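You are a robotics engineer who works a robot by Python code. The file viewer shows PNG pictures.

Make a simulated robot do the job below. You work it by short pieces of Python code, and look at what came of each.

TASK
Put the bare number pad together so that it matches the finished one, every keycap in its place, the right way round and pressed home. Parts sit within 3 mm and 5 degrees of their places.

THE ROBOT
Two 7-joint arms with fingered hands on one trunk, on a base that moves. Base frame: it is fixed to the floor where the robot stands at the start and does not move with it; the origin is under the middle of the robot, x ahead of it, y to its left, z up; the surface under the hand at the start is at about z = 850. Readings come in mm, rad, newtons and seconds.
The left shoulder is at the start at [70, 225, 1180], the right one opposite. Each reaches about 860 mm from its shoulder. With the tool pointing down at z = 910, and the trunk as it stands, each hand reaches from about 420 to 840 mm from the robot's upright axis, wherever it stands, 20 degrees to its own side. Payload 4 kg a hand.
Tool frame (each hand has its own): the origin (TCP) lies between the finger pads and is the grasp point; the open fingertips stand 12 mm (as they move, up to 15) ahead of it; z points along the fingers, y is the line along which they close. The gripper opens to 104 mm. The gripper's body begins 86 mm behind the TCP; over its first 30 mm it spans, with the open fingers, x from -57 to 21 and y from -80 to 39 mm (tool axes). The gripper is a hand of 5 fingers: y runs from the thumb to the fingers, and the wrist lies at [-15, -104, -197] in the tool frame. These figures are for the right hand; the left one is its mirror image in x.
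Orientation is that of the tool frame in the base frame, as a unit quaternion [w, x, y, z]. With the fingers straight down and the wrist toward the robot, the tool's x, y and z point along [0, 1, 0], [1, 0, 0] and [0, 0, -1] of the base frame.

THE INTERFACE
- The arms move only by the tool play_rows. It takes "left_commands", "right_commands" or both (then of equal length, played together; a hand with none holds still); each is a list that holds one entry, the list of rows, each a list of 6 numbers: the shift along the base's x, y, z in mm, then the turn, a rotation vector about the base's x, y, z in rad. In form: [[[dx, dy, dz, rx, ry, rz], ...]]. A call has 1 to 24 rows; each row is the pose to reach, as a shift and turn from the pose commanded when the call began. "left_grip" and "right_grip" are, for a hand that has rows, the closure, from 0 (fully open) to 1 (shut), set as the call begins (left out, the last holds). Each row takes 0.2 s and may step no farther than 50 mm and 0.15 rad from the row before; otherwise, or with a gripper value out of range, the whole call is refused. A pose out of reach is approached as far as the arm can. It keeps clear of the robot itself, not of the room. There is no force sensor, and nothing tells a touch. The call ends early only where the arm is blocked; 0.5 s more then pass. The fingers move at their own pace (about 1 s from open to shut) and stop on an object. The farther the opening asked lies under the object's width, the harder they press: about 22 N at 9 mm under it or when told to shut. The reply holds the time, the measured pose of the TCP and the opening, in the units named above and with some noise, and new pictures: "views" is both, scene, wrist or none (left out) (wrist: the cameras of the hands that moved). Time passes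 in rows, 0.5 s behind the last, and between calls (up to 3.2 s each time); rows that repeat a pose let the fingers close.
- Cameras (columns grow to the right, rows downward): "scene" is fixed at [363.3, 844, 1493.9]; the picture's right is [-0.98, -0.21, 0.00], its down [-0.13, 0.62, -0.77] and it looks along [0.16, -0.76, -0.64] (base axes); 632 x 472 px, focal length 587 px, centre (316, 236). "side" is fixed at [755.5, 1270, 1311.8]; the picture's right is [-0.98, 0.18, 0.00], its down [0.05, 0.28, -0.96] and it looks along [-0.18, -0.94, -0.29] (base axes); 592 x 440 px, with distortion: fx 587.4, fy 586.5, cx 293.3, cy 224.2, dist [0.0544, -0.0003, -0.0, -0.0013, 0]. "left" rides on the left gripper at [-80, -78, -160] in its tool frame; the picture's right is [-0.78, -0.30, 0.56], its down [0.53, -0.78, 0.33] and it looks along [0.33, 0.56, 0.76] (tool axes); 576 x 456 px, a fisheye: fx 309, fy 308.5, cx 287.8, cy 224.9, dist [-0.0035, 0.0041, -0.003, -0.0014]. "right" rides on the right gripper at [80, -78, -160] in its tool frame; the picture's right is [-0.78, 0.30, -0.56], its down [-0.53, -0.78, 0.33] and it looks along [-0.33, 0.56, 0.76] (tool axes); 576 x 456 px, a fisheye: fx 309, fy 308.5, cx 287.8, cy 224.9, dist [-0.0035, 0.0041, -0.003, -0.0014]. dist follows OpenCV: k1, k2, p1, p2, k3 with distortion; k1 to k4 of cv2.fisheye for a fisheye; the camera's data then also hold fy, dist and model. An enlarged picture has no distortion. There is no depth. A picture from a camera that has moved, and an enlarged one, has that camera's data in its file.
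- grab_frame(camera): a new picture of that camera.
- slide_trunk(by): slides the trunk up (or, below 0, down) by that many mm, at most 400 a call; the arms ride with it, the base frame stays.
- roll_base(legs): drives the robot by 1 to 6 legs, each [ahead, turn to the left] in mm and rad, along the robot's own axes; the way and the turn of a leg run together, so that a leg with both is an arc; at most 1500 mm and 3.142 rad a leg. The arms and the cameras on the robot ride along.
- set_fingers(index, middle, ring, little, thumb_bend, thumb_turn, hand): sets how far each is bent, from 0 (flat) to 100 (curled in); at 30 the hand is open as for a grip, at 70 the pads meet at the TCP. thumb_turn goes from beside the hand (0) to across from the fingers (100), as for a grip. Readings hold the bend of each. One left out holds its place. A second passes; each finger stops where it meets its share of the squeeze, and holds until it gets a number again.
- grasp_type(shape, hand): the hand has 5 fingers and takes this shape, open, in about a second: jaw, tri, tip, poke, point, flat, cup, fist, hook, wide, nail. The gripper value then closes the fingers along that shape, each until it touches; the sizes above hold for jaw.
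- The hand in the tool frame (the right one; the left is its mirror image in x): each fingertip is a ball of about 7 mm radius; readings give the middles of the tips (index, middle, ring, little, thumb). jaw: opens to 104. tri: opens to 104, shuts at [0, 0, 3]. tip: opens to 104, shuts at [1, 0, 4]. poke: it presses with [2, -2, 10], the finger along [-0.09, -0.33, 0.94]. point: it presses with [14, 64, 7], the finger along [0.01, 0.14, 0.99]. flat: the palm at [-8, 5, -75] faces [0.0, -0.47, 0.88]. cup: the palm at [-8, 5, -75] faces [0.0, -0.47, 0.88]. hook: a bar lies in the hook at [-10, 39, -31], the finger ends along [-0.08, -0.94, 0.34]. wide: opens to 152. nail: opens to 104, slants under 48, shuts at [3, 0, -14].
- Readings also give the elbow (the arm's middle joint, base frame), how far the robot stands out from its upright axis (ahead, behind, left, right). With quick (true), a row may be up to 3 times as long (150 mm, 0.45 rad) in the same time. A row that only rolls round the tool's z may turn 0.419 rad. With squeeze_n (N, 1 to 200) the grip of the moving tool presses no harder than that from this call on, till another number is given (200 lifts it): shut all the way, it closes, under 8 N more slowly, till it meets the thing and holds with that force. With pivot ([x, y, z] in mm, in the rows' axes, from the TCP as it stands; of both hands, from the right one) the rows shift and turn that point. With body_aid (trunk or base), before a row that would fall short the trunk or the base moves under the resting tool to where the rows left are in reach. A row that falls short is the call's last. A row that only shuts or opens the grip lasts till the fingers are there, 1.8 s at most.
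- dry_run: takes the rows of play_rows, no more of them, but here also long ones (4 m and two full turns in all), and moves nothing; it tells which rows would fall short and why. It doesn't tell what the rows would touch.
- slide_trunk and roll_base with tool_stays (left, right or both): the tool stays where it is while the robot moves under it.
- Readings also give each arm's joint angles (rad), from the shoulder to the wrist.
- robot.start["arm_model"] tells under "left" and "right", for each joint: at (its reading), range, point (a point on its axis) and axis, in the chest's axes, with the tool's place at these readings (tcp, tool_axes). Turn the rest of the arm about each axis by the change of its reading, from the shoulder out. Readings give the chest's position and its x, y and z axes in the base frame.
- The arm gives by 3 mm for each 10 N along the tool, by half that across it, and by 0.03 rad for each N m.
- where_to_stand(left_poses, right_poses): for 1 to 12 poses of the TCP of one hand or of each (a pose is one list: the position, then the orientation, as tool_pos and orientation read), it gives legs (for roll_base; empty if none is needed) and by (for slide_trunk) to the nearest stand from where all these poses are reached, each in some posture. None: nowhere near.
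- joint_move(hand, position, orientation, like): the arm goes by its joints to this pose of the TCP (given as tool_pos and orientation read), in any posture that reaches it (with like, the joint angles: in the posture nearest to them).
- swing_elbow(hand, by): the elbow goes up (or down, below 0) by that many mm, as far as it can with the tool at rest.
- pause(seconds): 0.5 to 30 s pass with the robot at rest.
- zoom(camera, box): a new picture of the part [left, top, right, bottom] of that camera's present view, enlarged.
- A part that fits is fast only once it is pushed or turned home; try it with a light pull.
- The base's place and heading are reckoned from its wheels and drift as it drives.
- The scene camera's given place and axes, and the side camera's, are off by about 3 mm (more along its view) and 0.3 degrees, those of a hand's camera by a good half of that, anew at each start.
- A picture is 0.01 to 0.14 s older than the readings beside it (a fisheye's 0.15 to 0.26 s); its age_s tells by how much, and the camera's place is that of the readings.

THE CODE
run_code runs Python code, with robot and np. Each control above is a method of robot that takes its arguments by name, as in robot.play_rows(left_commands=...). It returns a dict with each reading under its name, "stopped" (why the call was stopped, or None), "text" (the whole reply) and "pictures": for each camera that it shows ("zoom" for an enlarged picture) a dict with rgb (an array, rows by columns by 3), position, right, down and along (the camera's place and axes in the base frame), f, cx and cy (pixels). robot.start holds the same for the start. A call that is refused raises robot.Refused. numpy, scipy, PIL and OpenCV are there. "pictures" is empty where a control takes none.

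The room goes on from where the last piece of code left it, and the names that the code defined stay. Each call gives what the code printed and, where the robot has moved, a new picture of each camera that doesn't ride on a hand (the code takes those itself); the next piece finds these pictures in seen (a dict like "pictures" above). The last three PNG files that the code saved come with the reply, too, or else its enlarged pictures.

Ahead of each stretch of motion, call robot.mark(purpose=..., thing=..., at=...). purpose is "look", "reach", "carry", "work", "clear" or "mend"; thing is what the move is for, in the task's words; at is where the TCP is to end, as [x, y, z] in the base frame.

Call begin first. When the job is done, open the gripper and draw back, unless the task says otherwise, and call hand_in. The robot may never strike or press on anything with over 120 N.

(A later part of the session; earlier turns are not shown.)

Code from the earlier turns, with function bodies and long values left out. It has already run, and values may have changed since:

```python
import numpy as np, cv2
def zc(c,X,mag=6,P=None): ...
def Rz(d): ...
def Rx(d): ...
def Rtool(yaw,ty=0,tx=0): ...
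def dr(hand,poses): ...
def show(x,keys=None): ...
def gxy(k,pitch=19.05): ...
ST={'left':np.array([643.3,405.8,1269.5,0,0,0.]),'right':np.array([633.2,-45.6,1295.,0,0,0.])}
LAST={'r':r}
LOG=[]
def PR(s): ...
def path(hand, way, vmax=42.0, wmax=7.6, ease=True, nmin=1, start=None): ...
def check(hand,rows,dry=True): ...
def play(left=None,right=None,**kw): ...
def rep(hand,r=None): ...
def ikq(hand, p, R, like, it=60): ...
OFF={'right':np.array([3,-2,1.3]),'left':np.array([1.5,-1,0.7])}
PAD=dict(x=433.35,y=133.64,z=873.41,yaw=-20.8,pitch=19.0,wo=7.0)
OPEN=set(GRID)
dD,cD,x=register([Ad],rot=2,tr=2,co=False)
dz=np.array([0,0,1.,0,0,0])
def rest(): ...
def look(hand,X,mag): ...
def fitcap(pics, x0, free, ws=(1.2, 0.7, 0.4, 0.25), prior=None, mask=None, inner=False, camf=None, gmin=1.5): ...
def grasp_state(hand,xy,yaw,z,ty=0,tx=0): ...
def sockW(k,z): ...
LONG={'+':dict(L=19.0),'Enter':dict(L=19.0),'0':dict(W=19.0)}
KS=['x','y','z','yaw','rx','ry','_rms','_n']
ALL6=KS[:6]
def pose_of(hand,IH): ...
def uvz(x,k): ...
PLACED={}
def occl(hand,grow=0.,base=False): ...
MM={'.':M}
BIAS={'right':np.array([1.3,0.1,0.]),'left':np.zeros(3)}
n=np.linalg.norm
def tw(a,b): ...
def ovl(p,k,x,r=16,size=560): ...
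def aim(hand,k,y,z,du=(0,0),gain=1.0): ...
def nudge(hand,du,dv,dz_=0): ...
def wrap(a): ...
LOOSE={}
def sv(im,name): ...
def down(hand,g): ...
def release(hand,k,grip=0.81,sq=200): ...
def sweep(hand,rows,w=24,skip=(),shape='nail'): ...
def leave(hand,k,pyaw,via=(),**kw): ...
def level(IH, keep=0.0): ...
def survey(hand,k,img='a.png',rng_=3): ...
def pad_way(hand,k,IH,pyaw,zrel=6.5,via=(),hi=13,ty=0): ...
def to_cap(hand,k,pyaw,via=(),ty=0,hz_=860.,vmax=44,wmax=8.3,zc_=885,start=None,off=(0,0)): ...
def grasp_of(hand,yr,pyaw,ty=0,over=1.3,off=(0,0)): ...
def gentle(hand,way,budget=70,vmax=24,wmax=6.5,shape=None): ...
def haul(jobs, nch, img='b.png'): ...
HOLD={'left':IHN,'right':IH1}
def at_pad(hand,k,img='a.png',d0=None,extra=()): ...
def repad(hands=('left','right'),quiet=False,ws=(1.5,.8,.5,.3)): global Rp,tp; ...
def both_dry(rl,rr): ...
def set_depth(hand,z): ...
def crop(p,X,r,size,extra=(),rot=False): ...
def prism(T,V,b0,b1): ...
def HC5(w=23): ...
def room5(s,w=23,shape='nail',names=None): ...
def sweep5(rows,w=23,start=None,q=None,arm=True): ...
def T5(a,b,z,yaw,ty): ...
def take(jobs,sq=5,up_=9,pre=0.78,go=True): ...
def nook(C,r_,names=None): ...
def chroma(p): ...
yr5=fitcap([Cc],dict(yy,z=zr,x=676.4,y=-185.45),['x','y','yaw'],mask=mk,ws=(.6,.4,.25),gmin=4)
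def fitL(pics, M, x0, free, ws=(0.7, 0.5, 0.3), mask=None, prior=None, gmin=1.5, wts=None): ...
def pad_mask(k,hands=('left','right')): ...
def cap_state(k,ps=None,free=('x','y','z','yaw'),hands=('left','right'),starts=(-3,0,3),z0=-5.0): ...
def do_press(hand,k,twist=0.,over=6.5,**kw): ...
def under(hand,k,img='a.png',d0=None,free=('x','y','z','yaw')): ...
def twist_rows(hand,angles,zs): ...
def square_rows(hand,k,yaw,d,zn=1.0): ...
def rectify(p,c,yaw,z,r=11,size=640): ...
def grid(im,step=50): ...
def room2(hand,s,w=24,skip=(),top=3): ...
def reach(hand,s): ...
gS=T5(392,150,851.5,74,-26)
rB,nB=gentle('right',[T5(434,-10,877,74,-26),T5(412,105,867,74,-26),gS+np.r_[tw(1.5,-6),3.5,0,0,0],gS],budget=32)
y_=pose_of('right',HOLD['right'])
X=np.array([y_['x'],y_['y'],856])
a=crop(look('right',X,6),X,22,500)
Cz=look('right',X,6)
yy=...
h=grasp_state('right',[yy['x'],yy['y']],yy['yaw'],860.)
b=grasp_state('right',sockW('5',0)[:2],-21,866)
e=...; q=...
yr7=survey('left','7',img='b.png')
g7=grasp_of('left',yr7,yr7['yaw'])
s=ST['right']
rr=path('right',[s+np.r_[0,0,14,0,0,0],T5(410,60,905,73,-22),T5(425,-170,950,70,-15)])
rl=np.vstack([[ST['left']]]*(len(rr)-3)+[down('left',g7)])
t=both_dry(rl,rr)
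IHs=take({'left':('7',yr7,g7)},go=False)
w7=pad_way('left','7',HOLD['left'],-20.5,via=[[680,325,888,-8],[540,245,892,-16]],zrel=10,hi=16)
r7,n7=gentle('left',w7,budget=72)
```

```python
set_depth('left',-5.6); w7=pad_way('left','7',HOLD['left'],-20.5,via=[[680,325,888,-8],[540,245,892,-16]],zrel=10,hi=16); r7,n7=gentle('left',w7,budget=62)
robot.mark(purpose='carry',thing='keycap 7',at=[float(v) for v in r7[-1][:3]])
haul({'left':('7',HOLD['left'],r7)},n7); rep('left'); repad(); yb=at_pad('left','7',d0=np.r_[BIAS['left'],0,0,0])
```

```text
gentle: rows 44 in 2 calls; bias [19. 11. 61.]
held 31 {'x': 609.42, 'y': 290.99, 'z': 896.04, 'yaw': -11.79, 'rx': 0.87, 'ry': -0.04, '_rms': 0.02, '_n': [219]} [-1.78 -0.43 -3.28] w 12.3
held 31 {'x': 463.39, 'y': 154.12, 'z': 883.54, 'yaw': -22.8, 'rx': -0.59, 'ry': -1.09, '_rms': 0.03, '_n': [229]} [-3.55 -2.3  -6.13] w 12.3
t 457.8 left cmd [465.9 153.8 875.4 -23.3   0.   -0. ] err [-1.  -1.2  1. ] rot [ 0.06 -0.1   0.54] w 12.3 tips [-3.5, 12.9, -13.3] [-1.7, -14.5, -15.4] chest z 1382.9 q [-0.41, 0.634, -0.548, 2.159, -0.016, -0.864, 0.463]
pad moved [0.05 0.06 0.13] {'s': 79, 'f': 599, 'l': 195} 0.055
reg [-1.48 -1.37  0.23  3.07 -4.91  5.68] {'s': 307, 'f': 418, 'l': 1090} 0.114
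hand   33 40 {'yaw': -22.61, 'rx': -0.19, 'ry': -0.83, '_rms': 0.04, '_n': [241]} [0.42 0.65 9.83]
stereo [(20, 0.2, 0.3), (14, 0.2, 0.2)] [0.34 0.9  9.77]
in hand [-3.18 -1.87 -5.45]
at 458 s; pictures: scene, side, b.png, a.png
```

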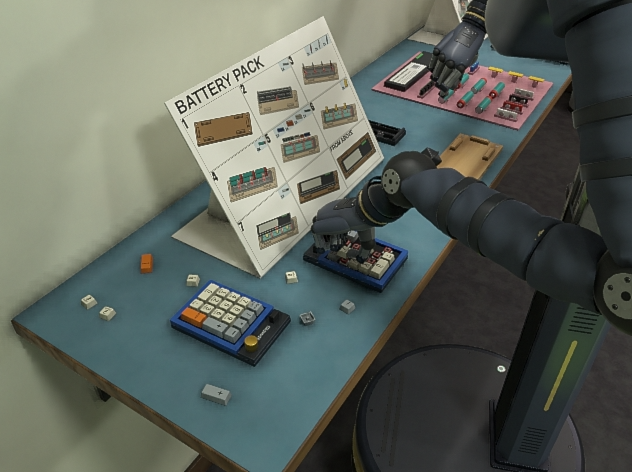

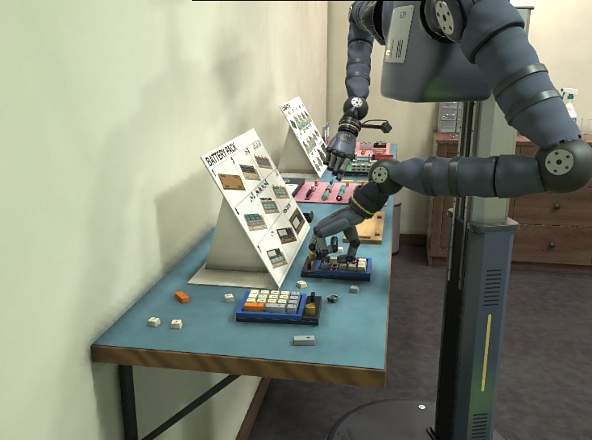

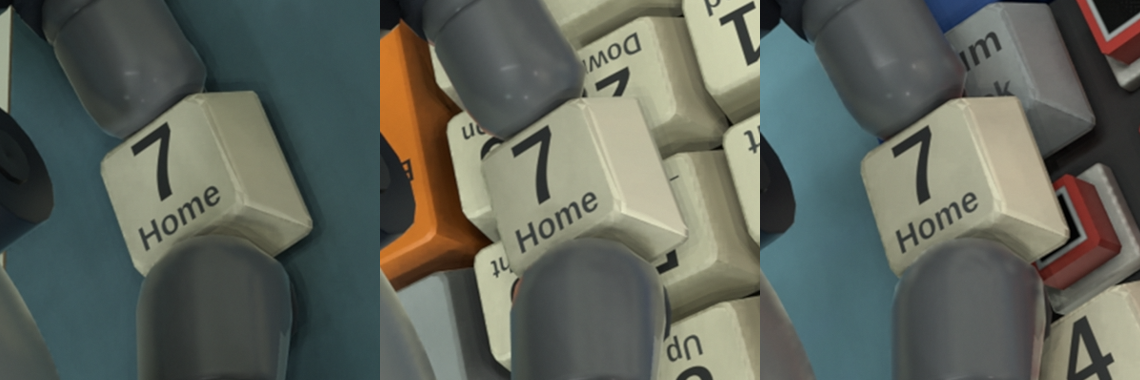

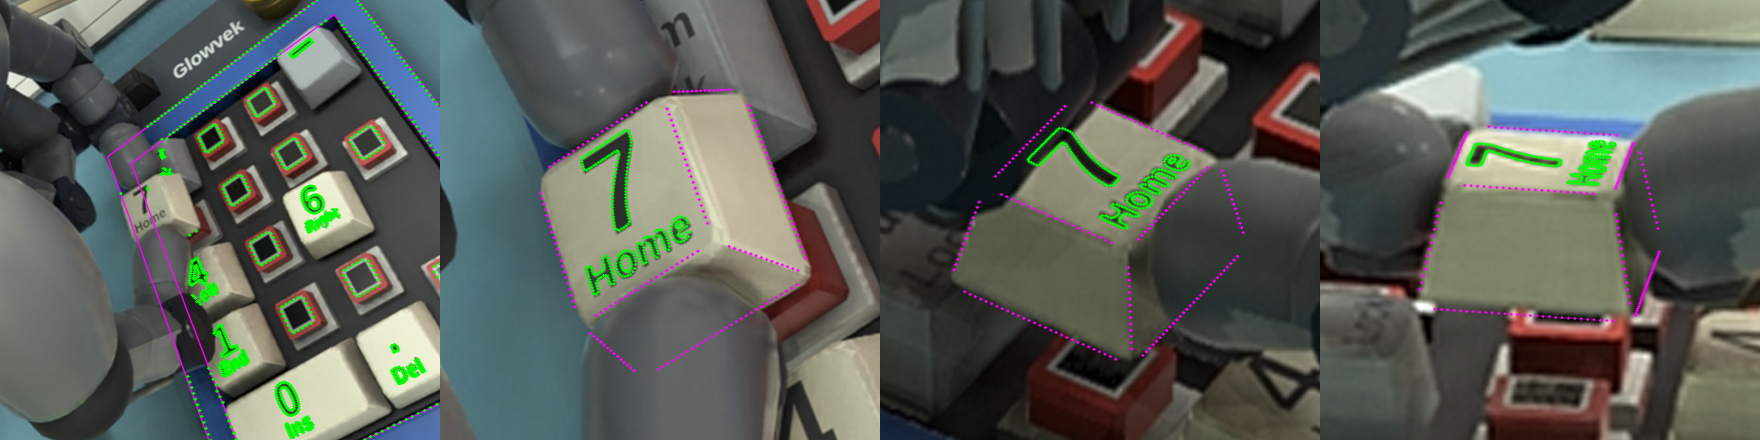

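```python
def add_placed(k,du=0,dv=0,z=-4.75,turn=0.):
    Mk=MM[k]; l=Mk['K']=='l'; u,v=gxy(k,PAD['pitch']); Rk=Rz(turn); PLACED[k]=(Mk['P'][l]@Rk.T+[u+du,v+dv,z],Mk['T'][l]@Rk.T); OPEN.discard(k)
add_placed('6',0,0,-4.78,-4.4); add_placed('Num',-0.2,0,-4.7,-2.8); add_placed('1',-0.1,0,-4.6,0.3); add_placed('4',-0.1,0,-4.7,-1.0)
def lower(hand,k,y,z,gain=0.0,img='a.png',du=(0,0),sq=None,**kw):
    g,J=aim(hand,k,y,z,gain=gain,du=du); s=ST[hand]; print('move',(g-s).round(2))
    play(**{hand:[np.r_[g[:2],s[2]-0.35*(s[2]-g[2]),g[3:]],g]},**({'squeeze_n':sq} if sq else {})); rest(); rep(hand); y=at_pad(hand,k,d0=LAST['d'],img=img,**kw); print('turn',round(y['yaw']-PAD['yaw'],1)); return y
repad(); yb=lower('left','7',yb,6.8,sq=2)
```

```text
pad moved [0. 0. 0.] {'s': 79, 'f': 599, 'l': 195} 0.056
move [-0.89  0.81 -2.97  2.52  0.    0.  ]
t 459.2 left cmd [465.  154.6 872.5 -20.8   0.   -0. ] err [-0.7 -1.   0.9] rot [ 0.04 -0.25 -0.  ] w 12.2 tips [-3.5, 12.9, -13.3] [-3.6, -16.0, -15.7] chest z 1382.9 q [-0.428, 0.609, -0.534, 2.15, -0.047, -0.866, 0.485]
reg [-1.09 -0.74  0.2   5.93 -3.74 -0.38] {'s': 306, 'f': 405, 'l': 971} 0.113
hand   40 40 {'yaw': -19.48, 'rx': -0.6, 'ry': -0.86, '_rms': 0.04, '_n': [255]} [-0.52 -0.29  6.68]
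stereo [(18, 0.6, 0.2), (16, 0.7, 0.2)] [-0.78  0.11  6.23]
in hand [-3.17 -1.79 -4.94]
turn 0.6
at 459 s; pictures: scene, side, a.png
```

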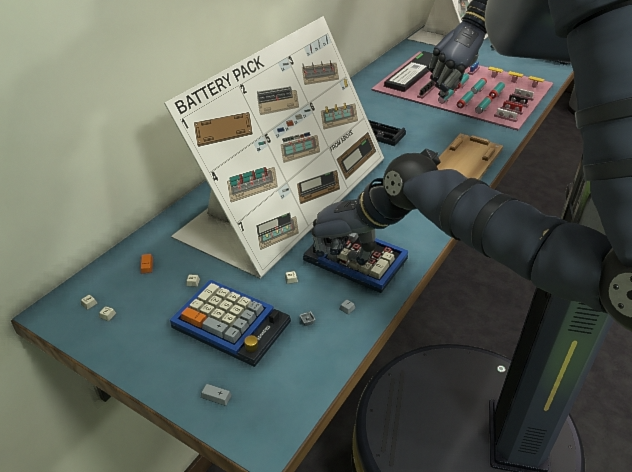

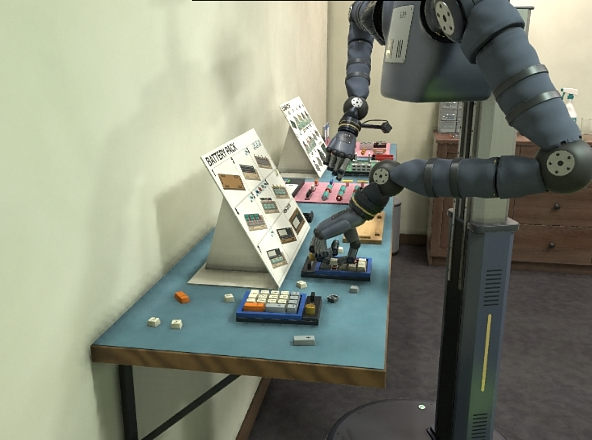

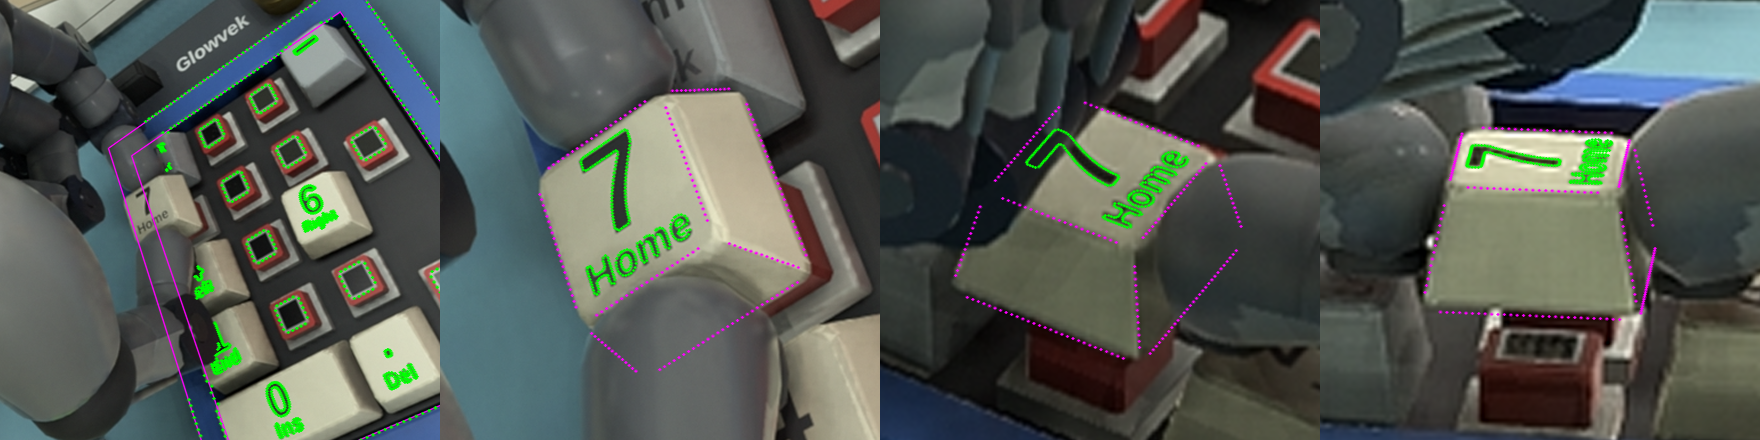

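```python
def again(hand,k,y,gain=1.15,dz_=0,img='a.png',dyaw=0,**kw):
    e=uvz(y,k); g=nudge(hand,-e[0]*gain,-e[1]*gain,dz_)
    if dyaw: pv=HOLD[hand][1]; g=np.r_[g[:3]+(Rtool(*g[3:])-Rtool(g[3]+dyaw,*g[4:]))@pv,g[3]+dyaw,g[4:]]
    play(**{hand:[g]}); rest(); rep(hand); y=at_pad(hand,k,d0=LAST['d'],img=img,**kw); print('turn',round(y['yaw']-PAD['yaw'],1)); return y
def let_go(hand,k,grip=0.83,sq=2):
    x,ps=release(hand,k,grip=grip,sq=sq); b_,_=cap_state(k,ps,free=ALL6,starts=(-6,-3,0,3,6),z0=uvz(x,k)[2]); sv(np.hstack([ovl(p,k,b_,22 if k not in LONG else 28,520) for p in ps]),'a.png'); return b_
yb=again('left','7',yb,gain=1.3); e=uvz(yb,'7')
if n(e[:2])<0.45 and abs(yb['yaw']-PAD['yaw'])<1.5: b_=let_go('left','7')
```

```text
t 460.2 left cmd [464.5 153.7 872.5 -20.8   0.   -0. ] err [ 1.2 -1.7  0.6] rot [ 0.04 -0.25 -0.  ] w 12.3 tips [-3.5, 12.9, -13.3] [-3.6, -16.0, -15.7] chest z 1382.9 q [-0.428, 0.606, -0.536, 2.15, -0.052, -0.867, 0.485]
reg [-1.19 -1.02 -0.06  4.87 -5.06 -0.75] {'s': 310, 'f': 403, 'l': 891} 0.109
hand   40 40 {'yaw': -19.57, 'rx': -0.55, 'ry': -0.91, '_rms': 0.04, '_n': [258]} [ 0.5  -0.01  5.91]
stereo [(19, -0.2, 0.2), (15, -0.2, 0.1)] [0.59 0.01 6.12]
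in hand [-3.21 -1.71 -5.1 ]
turn 0.5
at 460 s; pictures: scene, side, a.png
```

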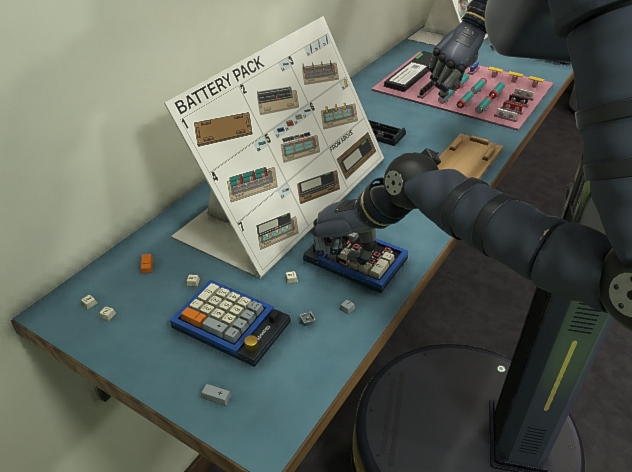

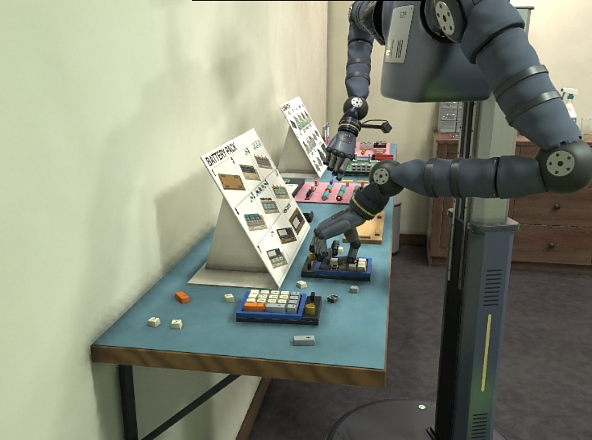

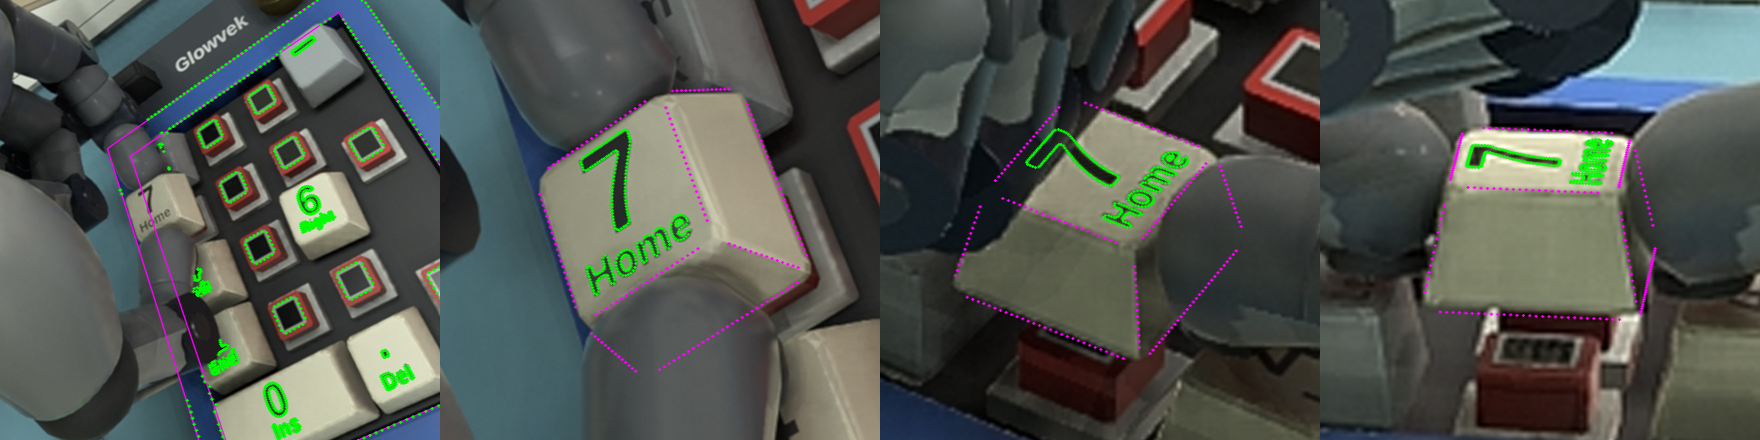

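```python
yb=again('left','7',yb,gain=0.9); e=uvz(yb,'7')
if n(e[:2])<0.45 and abs(yb['yaw']-PAD['yaw'])<1.5: b_=let_go('left','7')
```

```text
t 461.2 left cmd [464.7 154.2 872.5 -20.8   0.   -0. ] err [-1.2 -0.2  0.3] rot [ 0.04 -0.25 -0.  ] w 12.3 tips [-3.5, 12.9, -13.3] [-3.6, -16.0, -15.7] chest z 1382.9 q [-0.429, 0.607, -0.534, 2.15, -0.051, -0.864, 0.487]
reg [-1.49 -0.73 -0.08  4.63 -4.92 -0.84] {'s': 309, 'f': 404, 'l': 927} 0.113
hand   40 40 {'yaw': -19.53, 'rx': -0.54, 'ry': -1.1, '_rms': 0.04, '_n': [237]} [-0.08 -0.48  6.04]
stereo [(19, 0.0, 0.1), (15, 0.1, 0.1)] [-0.08 -0.4   6.03]
in hand [-3.23 -1.7  -5.06]
turn 0.6
t 462.8 left cmd [464.7 154.2 872.5 -20.8   0.   -0. ] err [-1.1 -0.2  0.4] rot [ 0.04 -0.25 -0.  ] w 17.8 tips [-3.5, 17.2, -13.8] [-2.2, -16.4, -15.1] chest z 1382.9 q [-0.429, 0.607, -0.534, 2.15, -0.051, -0.864, 0.487]
reg [-1.38 -0.61 -0.26  3.47 -5.93 -1.02] {'s': 326, 'f': 444, 'l': 887} 0.101
legend [35. 24. 17.] [-0.25  0.   -5.1 ]
7 turn -2.1 [np.float64(-2.2), np.float64(-2.1), np.float64(-2.1), np.float64(-2.1), np.float64(-1.9)] uvz [ 0.03 -0.06 -5.21] tilt -0.7 -0.4 [222, 49, 78] 0.053
at 463 s; pictures: scene, side, a.png
```

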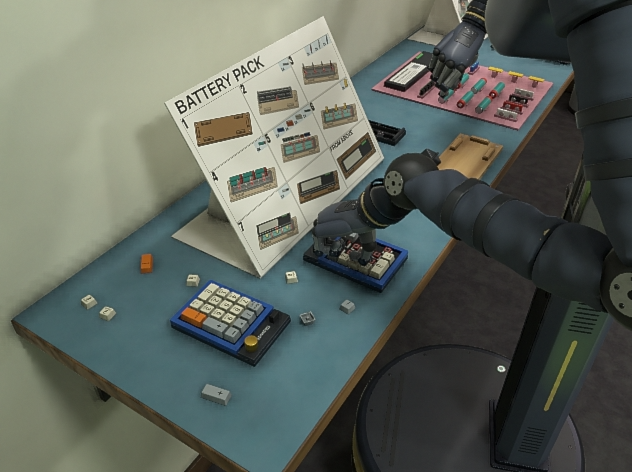

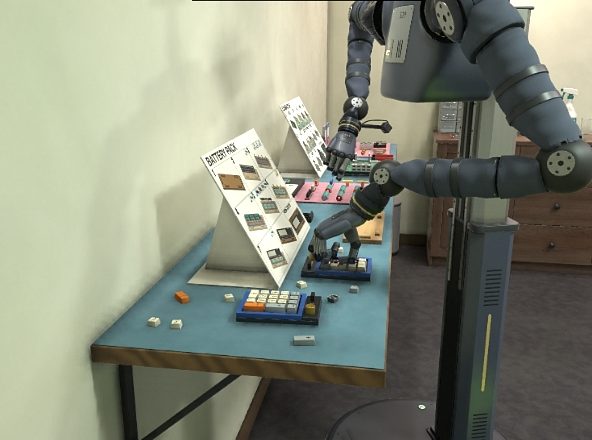

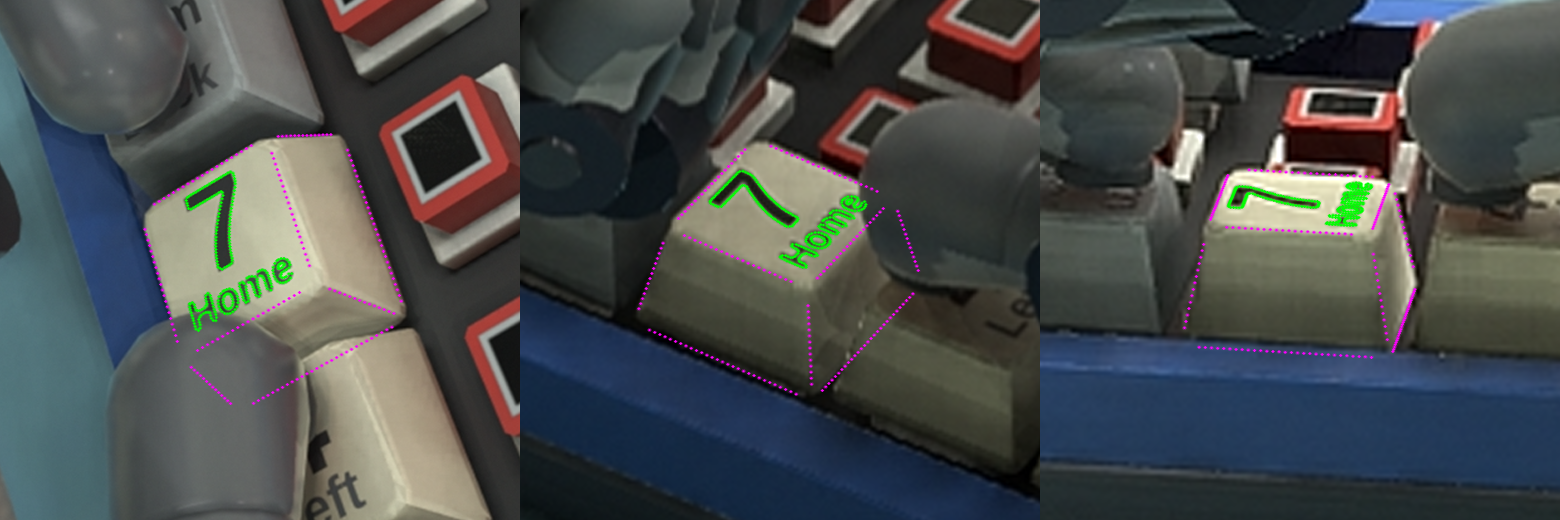

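```python
def keep(k,x): add_placed(k,0,0,-4.75,x['yaw']-PAD['yaw'])
do_press('left','7'); keep('7',b_)
rl=leave('left','5',LOOSE['5']['yaw'],zc_=884); print(check('left',rl),sweep('left',rl[1:],w=26),room2('left',grasp_state('left',[LOOSE['5']['x'],LOOSE['5']['y']],LOOSE['5']['yaw'],843.2),24,skip=('5',)))
print(dr('left',[PR(p) for p in list(rl)+[rl[-1]-17*dz]])[0])
```

```text
t 465.8 left cmd [464.  154.  864.8 -20.8   0.   -0. ] err [-0.6 -1.7  5.4] rot [-0.15 -0.38  0.16] w 4.3 tips [-3.9, 8.1, -15.4] [-2.6, -8.8, -15.9] chest z 1382.9 q [-0.422, 0.613, -0.548, 2.138, -0.063, -0.85, 0.506]
rows 7 sign 52 wall 294 wrist 330..377 | every row is in reach [(-1.1, 'seated 4', 0), (-1.1, 'seated Num', 0), (1.8, 'seated 1', 0), (4.4, 'pad keys', 0)] [(30.3, 'pad frame'), (37.6, 'seated -'), (38.5, 'pad keys')]
every row is in reach
at 466 s; pictures: scene, side
```

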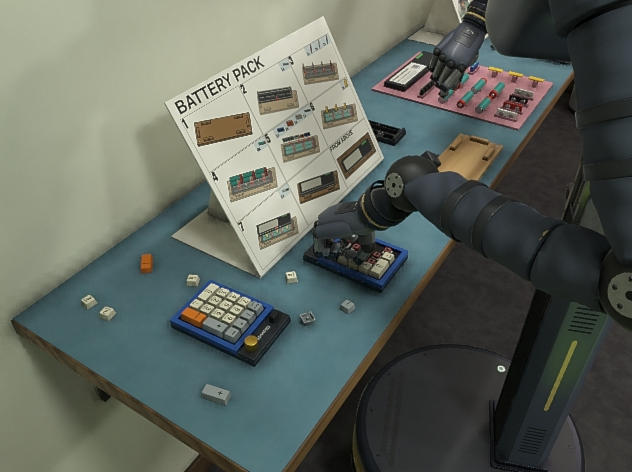

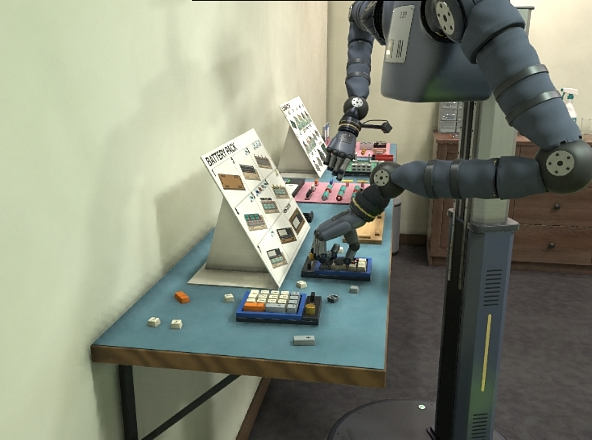

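```python
def leave(hand,k,pyaw,via=(),**kw):
    s=ST[hand]+11*dz; return np.vstack([[s],to_cap(hand,k,pyaw,via,start=s,**kw)])
def goto(k,rl,grip=0.75):
    robot.mark(purpose='reach',thing='keycap '+k,at=[float(v) for v in rl[-1][:3]]); play(left=rl,left_grip=grip,squeeze_n=200); rest(); rep('left')
def fetch(k,dyaw,off=(0,0),ty=0,pre=0.78):
    yr=survey('left',k,img='b.png'); py=ST['left'][3]+wrap(yr['yaw']+dyaw-ST['left'][3]); g=grasp_of('left',yr,py,ty=ty,off=off); d=g-ST['left']; print('to grasp',d.round(1))
    assert n(d[:2])<7 and abs(d[3])<6
    IHs=take({'left':(k,yr,g)},pre=pre); HOLD['left']=level(IHs['left']) if not ty else IHs['left']; return yr
rl=leave('left','5',LOOSE['5']['yaw'],zc_=887); goto('5',rl); yr5=fetch('5',0)
```

```text
t 468.2 left cmd [411.1   3.1 860.  -16.6   0.    0. ] err [-0.3 -0.9  1.3] rot [-0.02 -0.16 -0.  ] w 29.6 tips [-2.1, 21.3, -13.0] [-1.7, -21.2, -14.9] chest z 1382.5 q [-0.454, 0.211, -0.827, 2.012, -0.572, -1.009, 0.656]
5 {'x': 410.53, 'y': 2.63, 'yaw': -16.55, '_rms': 0.05, '_n': [70]} free z 847.92 0.035
fixed cameras {'x': 410.52, 'y': 3.2, 'z': 850.85, 'yaw': -16.58} -> hand {'x': 411.9, 'y': 3.04, 'z': 849.29, 'yaw': -16.53} legend points 220
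to grasp [  1.4  -0.2 -19.5   0.1   0.    0. ]
t 470.0 left cmd [412.5   2.9 840.5 -16.5   0.    0. ] err [ 0.  -0.4  3.9] rot [-0.3  -0.37 -0.05] w 13.9 tips [-3.2, 13.5, -13.4] [-1.7, -14.6, -14.8] chest z 1382.6 q [-0.445, 0.206, -0.817, 1.948, -0.581, -0.955, 0.684]
gripped 40 {'x': 412.27, 'y': 3.2, 'z': 848.39, 'yaw': -16.12, 'rx': -1.18, 'ry': 0.98, '_rms': 0.02, '_n': [305]} [-2.64 -0.49 -5.9 ]
held 37 {'x': 410.61, 'y': 2.3, 'z': 857.68, 'yaw': -14.55, 'rx': -0.6, 'ry': -0.98, '_rms': 0.03, '_n': [232]} [-3.98 -1.83 -6.19] w 12.6
left in hand [-3.89 -1.74 -6.02]
at 471 s; pictures: scene, side, b.png, a.png
```

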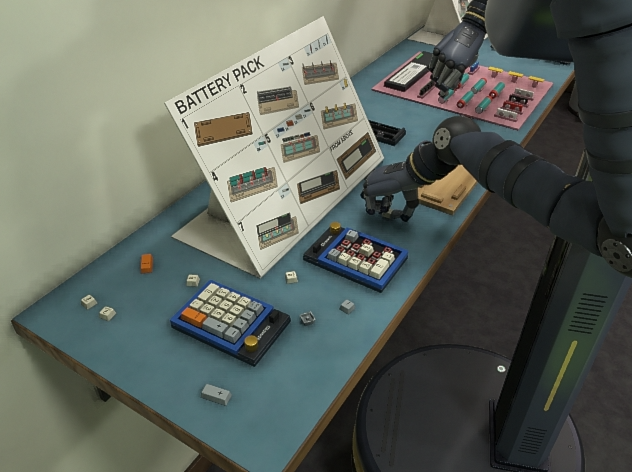

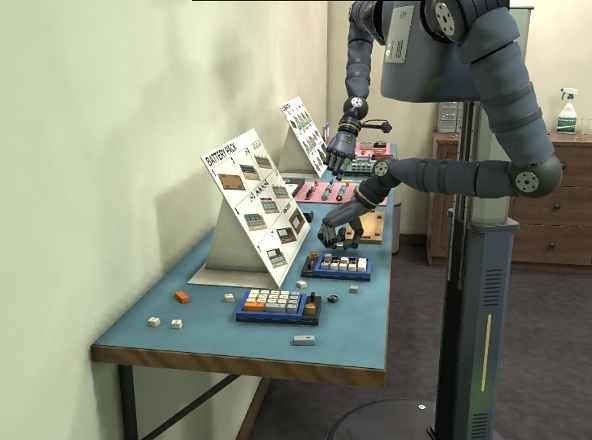

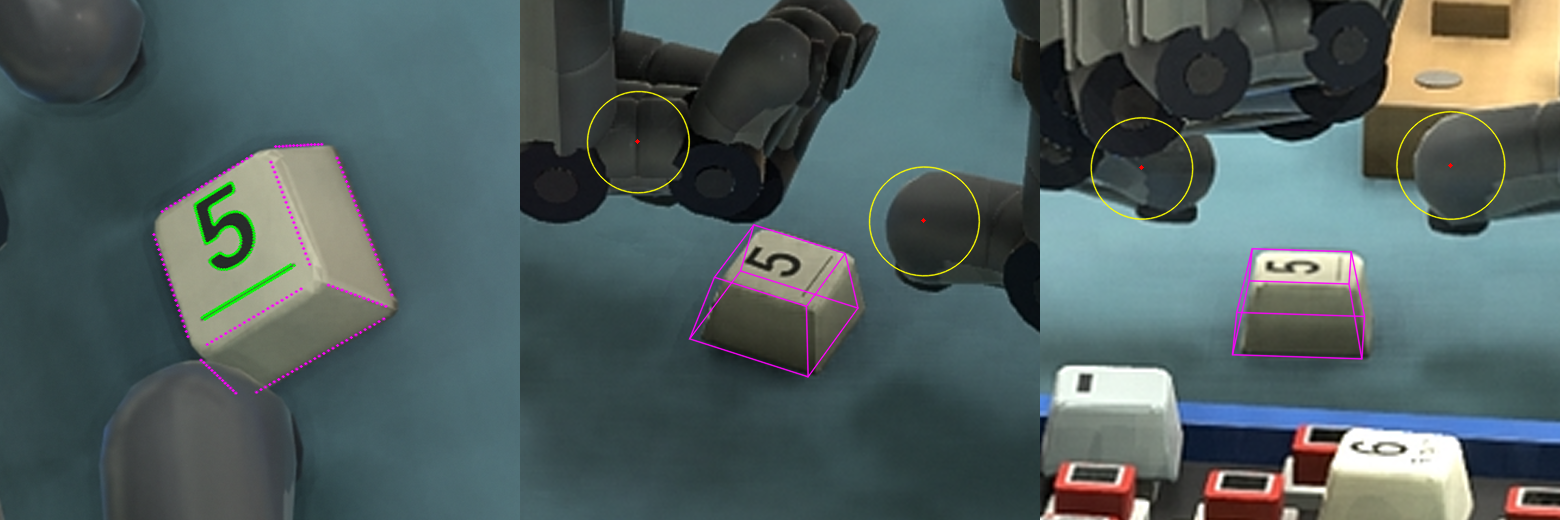

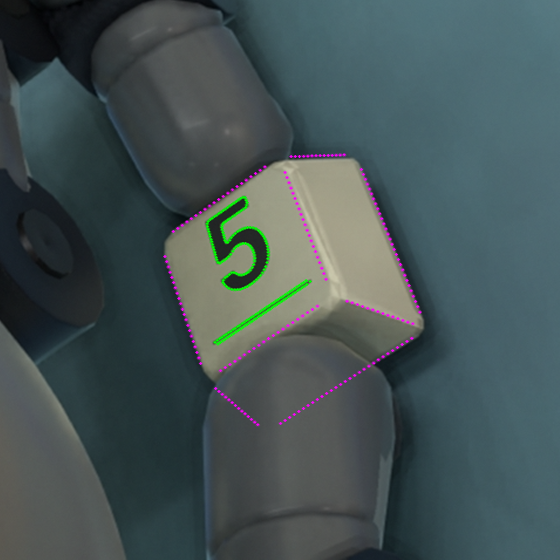

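```python
seen_={}
for t,dd in LOG:
    for h_,(s,p,o) in dd.items():
        if 858<s[2]<869:
            for k in PLACED:
                if n((s[:2]-OFF[h_][:2]-sockW(k,0)[:2]))<7.5: seen_.setdefault((k,h_),[]).append((round(t),round(s[3])))
for k,v in seen_.items(): print(k,v[0],v[-1])
for k in ('.','0','1','4','Num','-','6','7'): cap_state(k,starts=(-3,0,3))
```

```text
('4', 'right') (140, 70) (149, 70)
('0', 'left') (167, -21) (173, -21)
('-', 'left') (251, -20) (251, -20)
('Num', 'left') (286, -19) (286, -19)
('1', 'right') (292, 69) (298, 69)
('6', 'left') (408, -18) (431, 4)
('7', 'left') (466, -21) (466, -21)
. turn -0.6 [np.float64(-0.6), np.float64(-0.6), np.float64(-0.6)] uvz [-0.27 -0.04 -4.55] tilt 0 0 [247, 104] 0.076
0 turn 0.5 [np.float64(0.5), np.float64(0.5), np.float64(0.5)] uvz [-0.25  0.03 -4.58] tilt 0 0 [418, 181] 0.065
1 turn 0.8 [np.float64(0.8), np.float64(0.8), np.float64(0.8)] uvz [-0.39 -0.   -4.35] tilt 0 0 [341, 104] 0.065
4 turn -0.7 [np.float64(-0.7), np.float64(-0.6), np.float64(-0.7)] uvz [-0.21  0.08 -4.62] tilt 0 0 [341, 92] 0.065
Num turn -2.8 [np.float64(-2.8), np.float64(-2.8), np.float64(-2.9)] uvz [-0.19  0.11 -4.84] tilt 0 0 [438, 89] 0.066
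- turn 3.1 [np.float64(3.1), np.float64(3.1), np.float64(3.1)] uvz [-0.04 -0.01 -4.68] tilt 0 0 [181, 128] 0.07
6 turn -4.4 [np.float64(-4.4), np.float64(-4.4), np.float64(-4.4)] uvz [-0.12  0.08 -4.76] tilt 0 0 [395, 101] 0.067
7 turn -2.3 [np.float64(-2.3), np.float64(-2.3), np.float64(-2.3)] uvz [-0.34 -0.05 -4.54] tilt 0 0 [346, 98] 0.075
at 471 s; pictures: 1845_zoom.png, 1846_zoom.png, 1847_zoom.png
```

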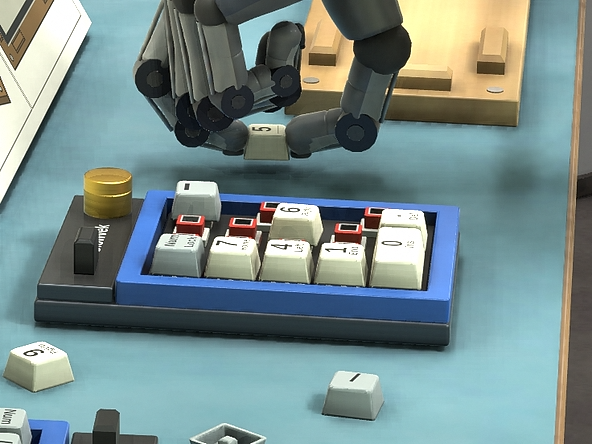

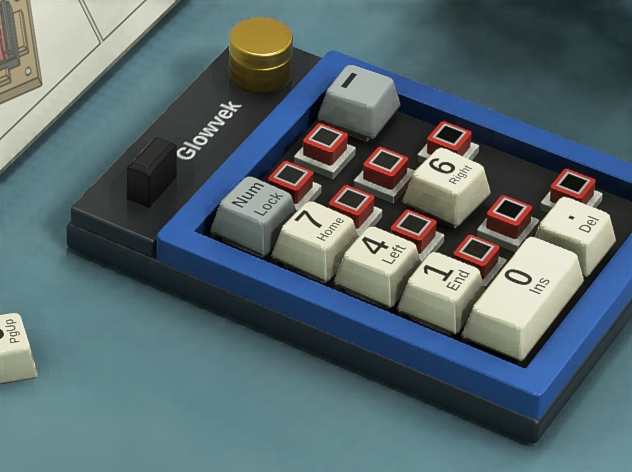

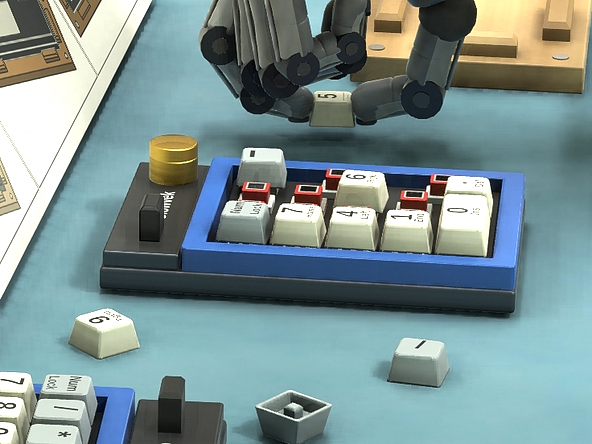

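```python
add_placed('-',0,0,-4.7,3.1); add_placed('7',0,0,-4.7,-2.2); add_placed('.',0,0,-4.65,-0.4); add_placed('0',0,0,-4.65,0.5); add_placed('1',0,0,-4.6,0.6); add_placed('4',0,0,-4.7,-0.8); add_placed('Num',0,0,-4.75,-2.8)
set_depth('left',-5.5); w5=pad_way('left','5',HOLD['left'],-20.5,via=[[419,58,884,-19]],zrel=8.5,hi=15); r5,n5=gentle('left',w5,budget=50); print(check('left',r5),sweep('left',r5,w=14,skip=('5',)))
robot.mark(purpose='carry',thing='keycap 5',at=[float(v) for v in r5[-1][:3]])
haul({'left':('5',HOLD['left'],r5)},n5); rep('left'); repad(); yb=at_pad('left','5',d0=np.r_[BIAS['left'],0,0,0])
```

```text
gentle: rows 12 in 1 calls; bias [11. -9. 47.]
rows 12 sign 52 wall 293 wrist 324..375 | every row is in reach [(6.1, 'seated 0', 11), (6.1, 'seated 1', 11), (7.1, 'seated 4', 11), (7.6, 'seated 7', 11)]
held 40 {'x': 438.57, 'y': 142.46, 'z': 882.69, 'yaw': -19.73, 'rx': -1.63, 'ry': -0.55, '_rms': 0.04, '_n': [234]} [-4.19 -2.27 -6.68] w 12.6
t 474.2 left cmd [441.2 142.8 874.  -22.1  -0.    0. ] err [ 0.4 -1.9  0.2] rot [-0.22  0.13  0.32] w 12.6 tips [-3.8, 13.6, -13.1] [-3.4, -13.9, -14.9] chest z 1382.5 q [-0.442, 0.654, -0.62, 2.185, -0.138, -0.869, 0.586]
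pad moved [ 0.13  0.18 -0.01] {'s': 14, 'f': 614, 'l': 527} 0.065
reg [-1.26 -0.27 -0.26 -5.51  1.07 -1.74] {'s': 264, 'f': 428, 'l': 980} 0.112
hand   40 39 {'yaw': -20.13, 'rx': -0.66, 'ry': -1.54, '_rms': 0.04, '_n': [224]} [-0.17  0.58  7.84]
stereo [(17, -0.6, 0.1), (26, -0.5, 0.1)] [0.08 0.42 8.28]
in hand [-3.88 -1.64 -5.92]
at 474 s; pictures: scene, side, b.png, a.png
```

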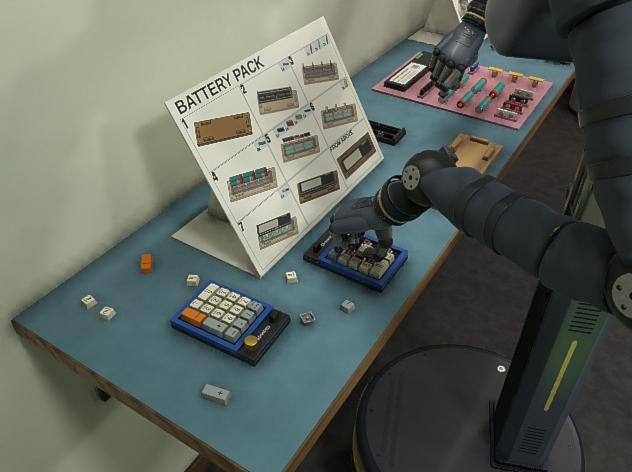

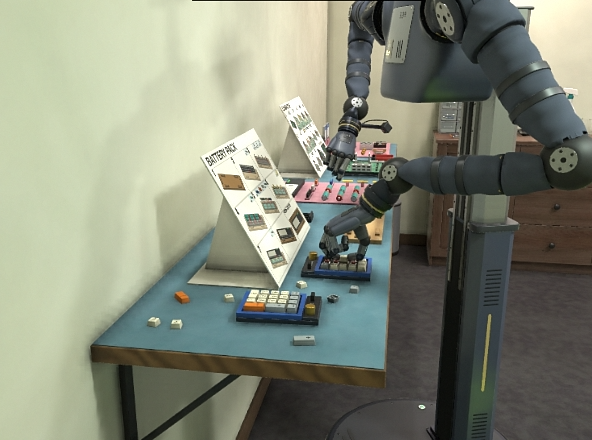

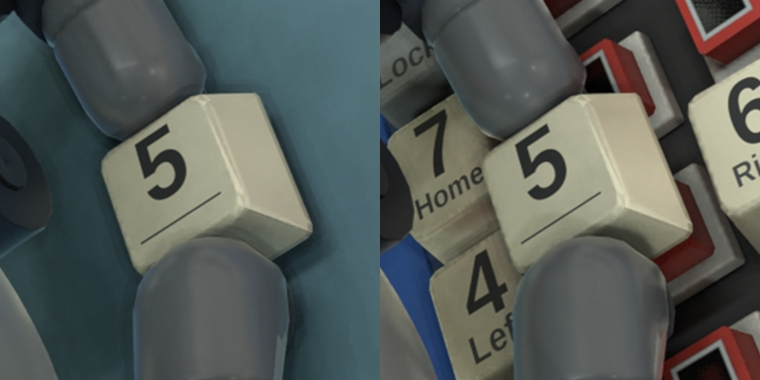

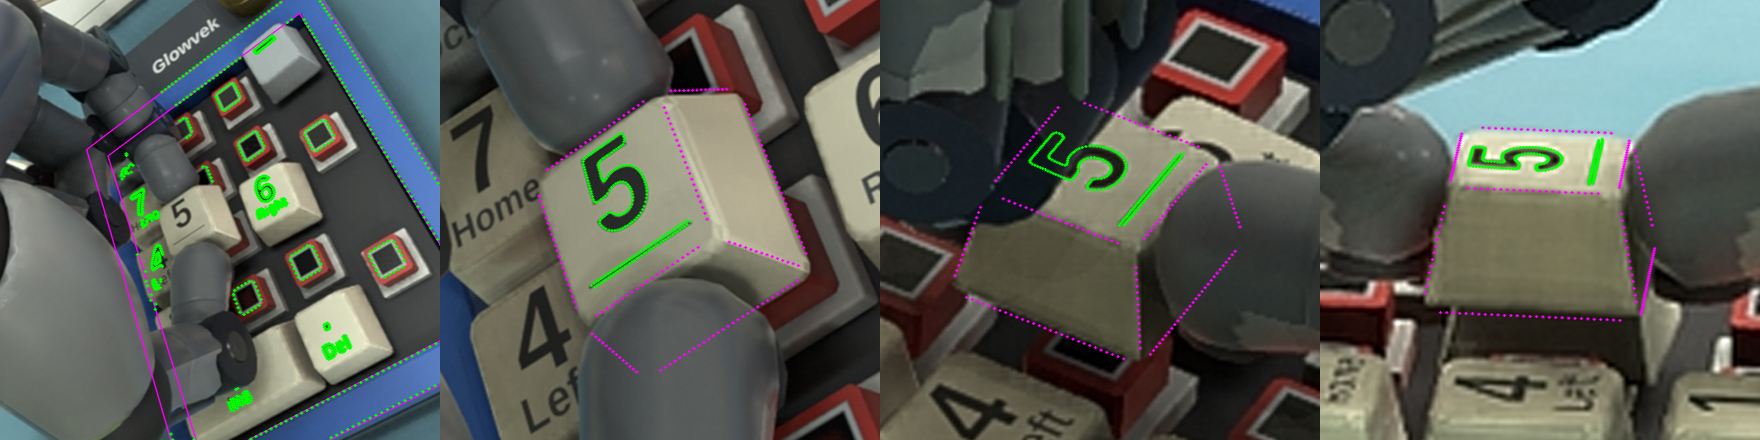

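```python
def ready(y,k,tol=0.45): return n(uvz(y,k)[:2])<tol and abs(y['yaw']-PAD['yaw'])<1.3
yb=lower('left','5',yb,1.0,sq=2)
if ready(yb,'5'): b_=let_go('left','5')
```

```text
move [-0.37  0.22 -7.28  0.03  0.    0.  ]
t 475.6 left cmd [440.9 143.  866.7 -22.1  -0.    0. ] err [-1.4 -1.1  0.3] rot [-0.22  0.13  0.3 ] w 12.4 tips [-2.7, 13.5, -12.5] [-2.0, -15.4, -14.5] chest z 1382.5 q [-0.447, 0.649, -0.62, 2.162, -0.147, -0.846, 0.59]
reg [-2.31  0.14 -0.32 -4.33  0.39 -0.48] {'s': 226, 'f': 409, 'l': 830} 0.107
hand   25 38 {'yaw': -24.54, 'rx': -2.1, 'ry': -1.23, '_rms': 0.03, '_n': [226]} [-0.39 -1.34  0.92]
stereo [(17, 0.2, 0.2), (24, 0.2, 0.2)] [-0.46 -1.12  0.84]
in hand [-3.5  -1.72 -5.76]
turn -4.4
at 476 s; pictures: scene, side, a.png
```

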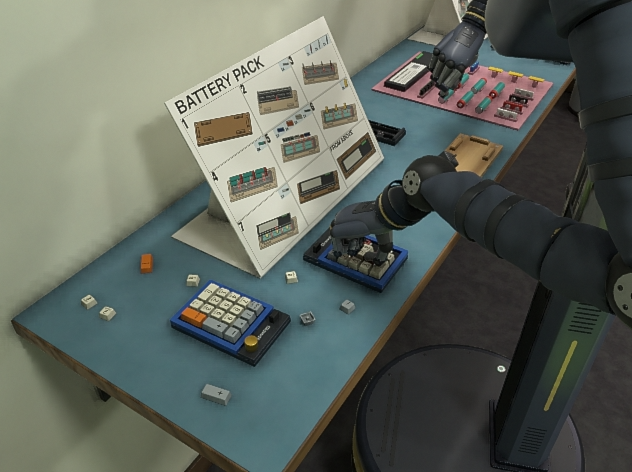

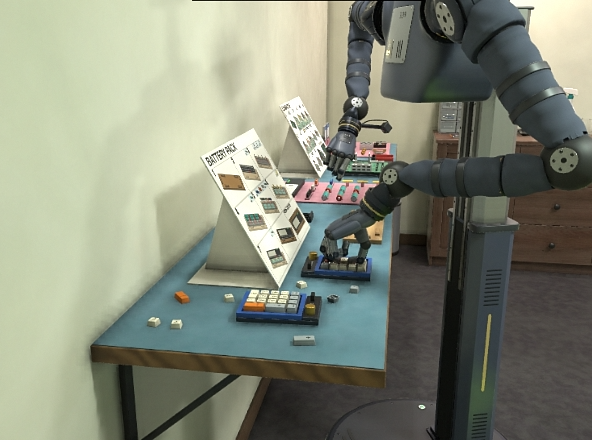

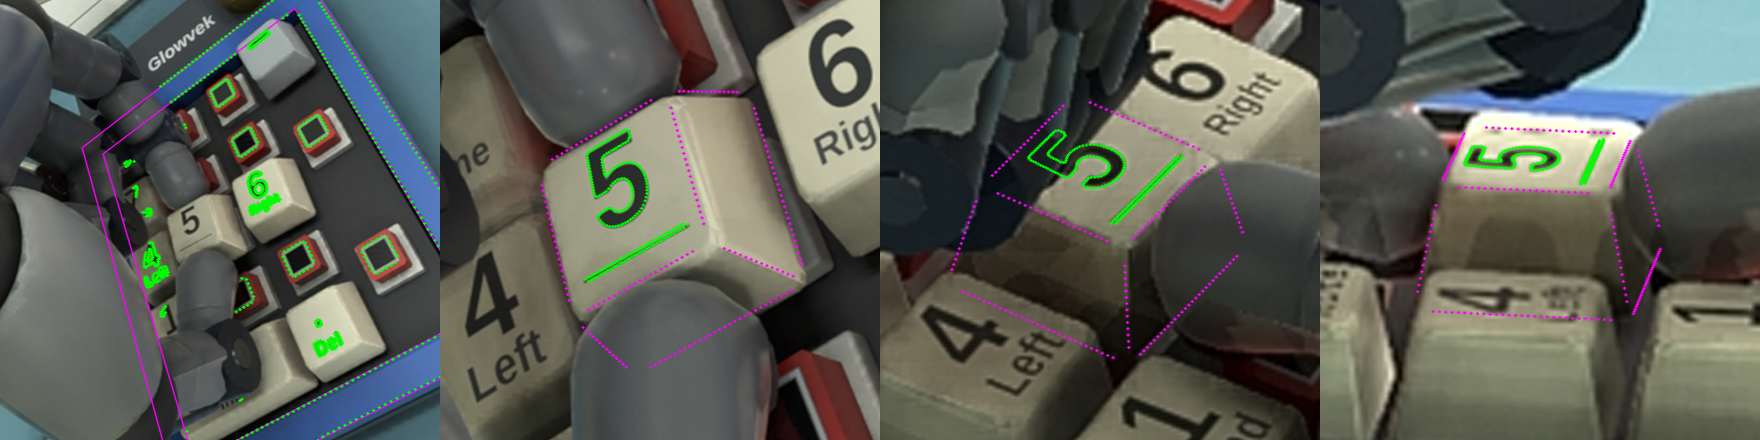

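```python
yb=again('left','5',yb,gain=0.9,dyaw=5.2)
def ready(y,k,tol=0.5): return n(uvz(y,k)[:2])<tol and -0.7<y['yaw']-PAD['yaw']<2.0
if ready(yb,'5'): b_=let_go('left','5')
```

```text
t 476.7 left cmd [441.4 142.6 866.7 -16.9  -0.    0. ] err [-1.7 -1.3  0.6] rot [-0.16  0.02  0.03] w 12.4 tips [-2.7, 13.5, -12.5] [-2.0, -15.4, -14.5] chest z 1382.1 q [-0.478, 0.588, -0.592, 2.162, -0.211, -0.881, 0.637]
reg [-1.64  0.4  -0.55 -5.43  1.05 -2.94] {'s': 244, 'f': 404, 'l': 870} 0.109
hand   40 40 {'yaw': -20.16, 'rx': -3.5, 'ry': -0.18, '_rms': 0.05, '_n': [232]} [-0.82  0.12  0.53]
stereo [(14, -0.4, 0.1), (27, -0.2, 0.2)] [-0.66  0.15  0.76]
in hand [-3.29 -1.98 -5.96]
turn -0.1
at 477 s; pictures: scene, side, a.png
```

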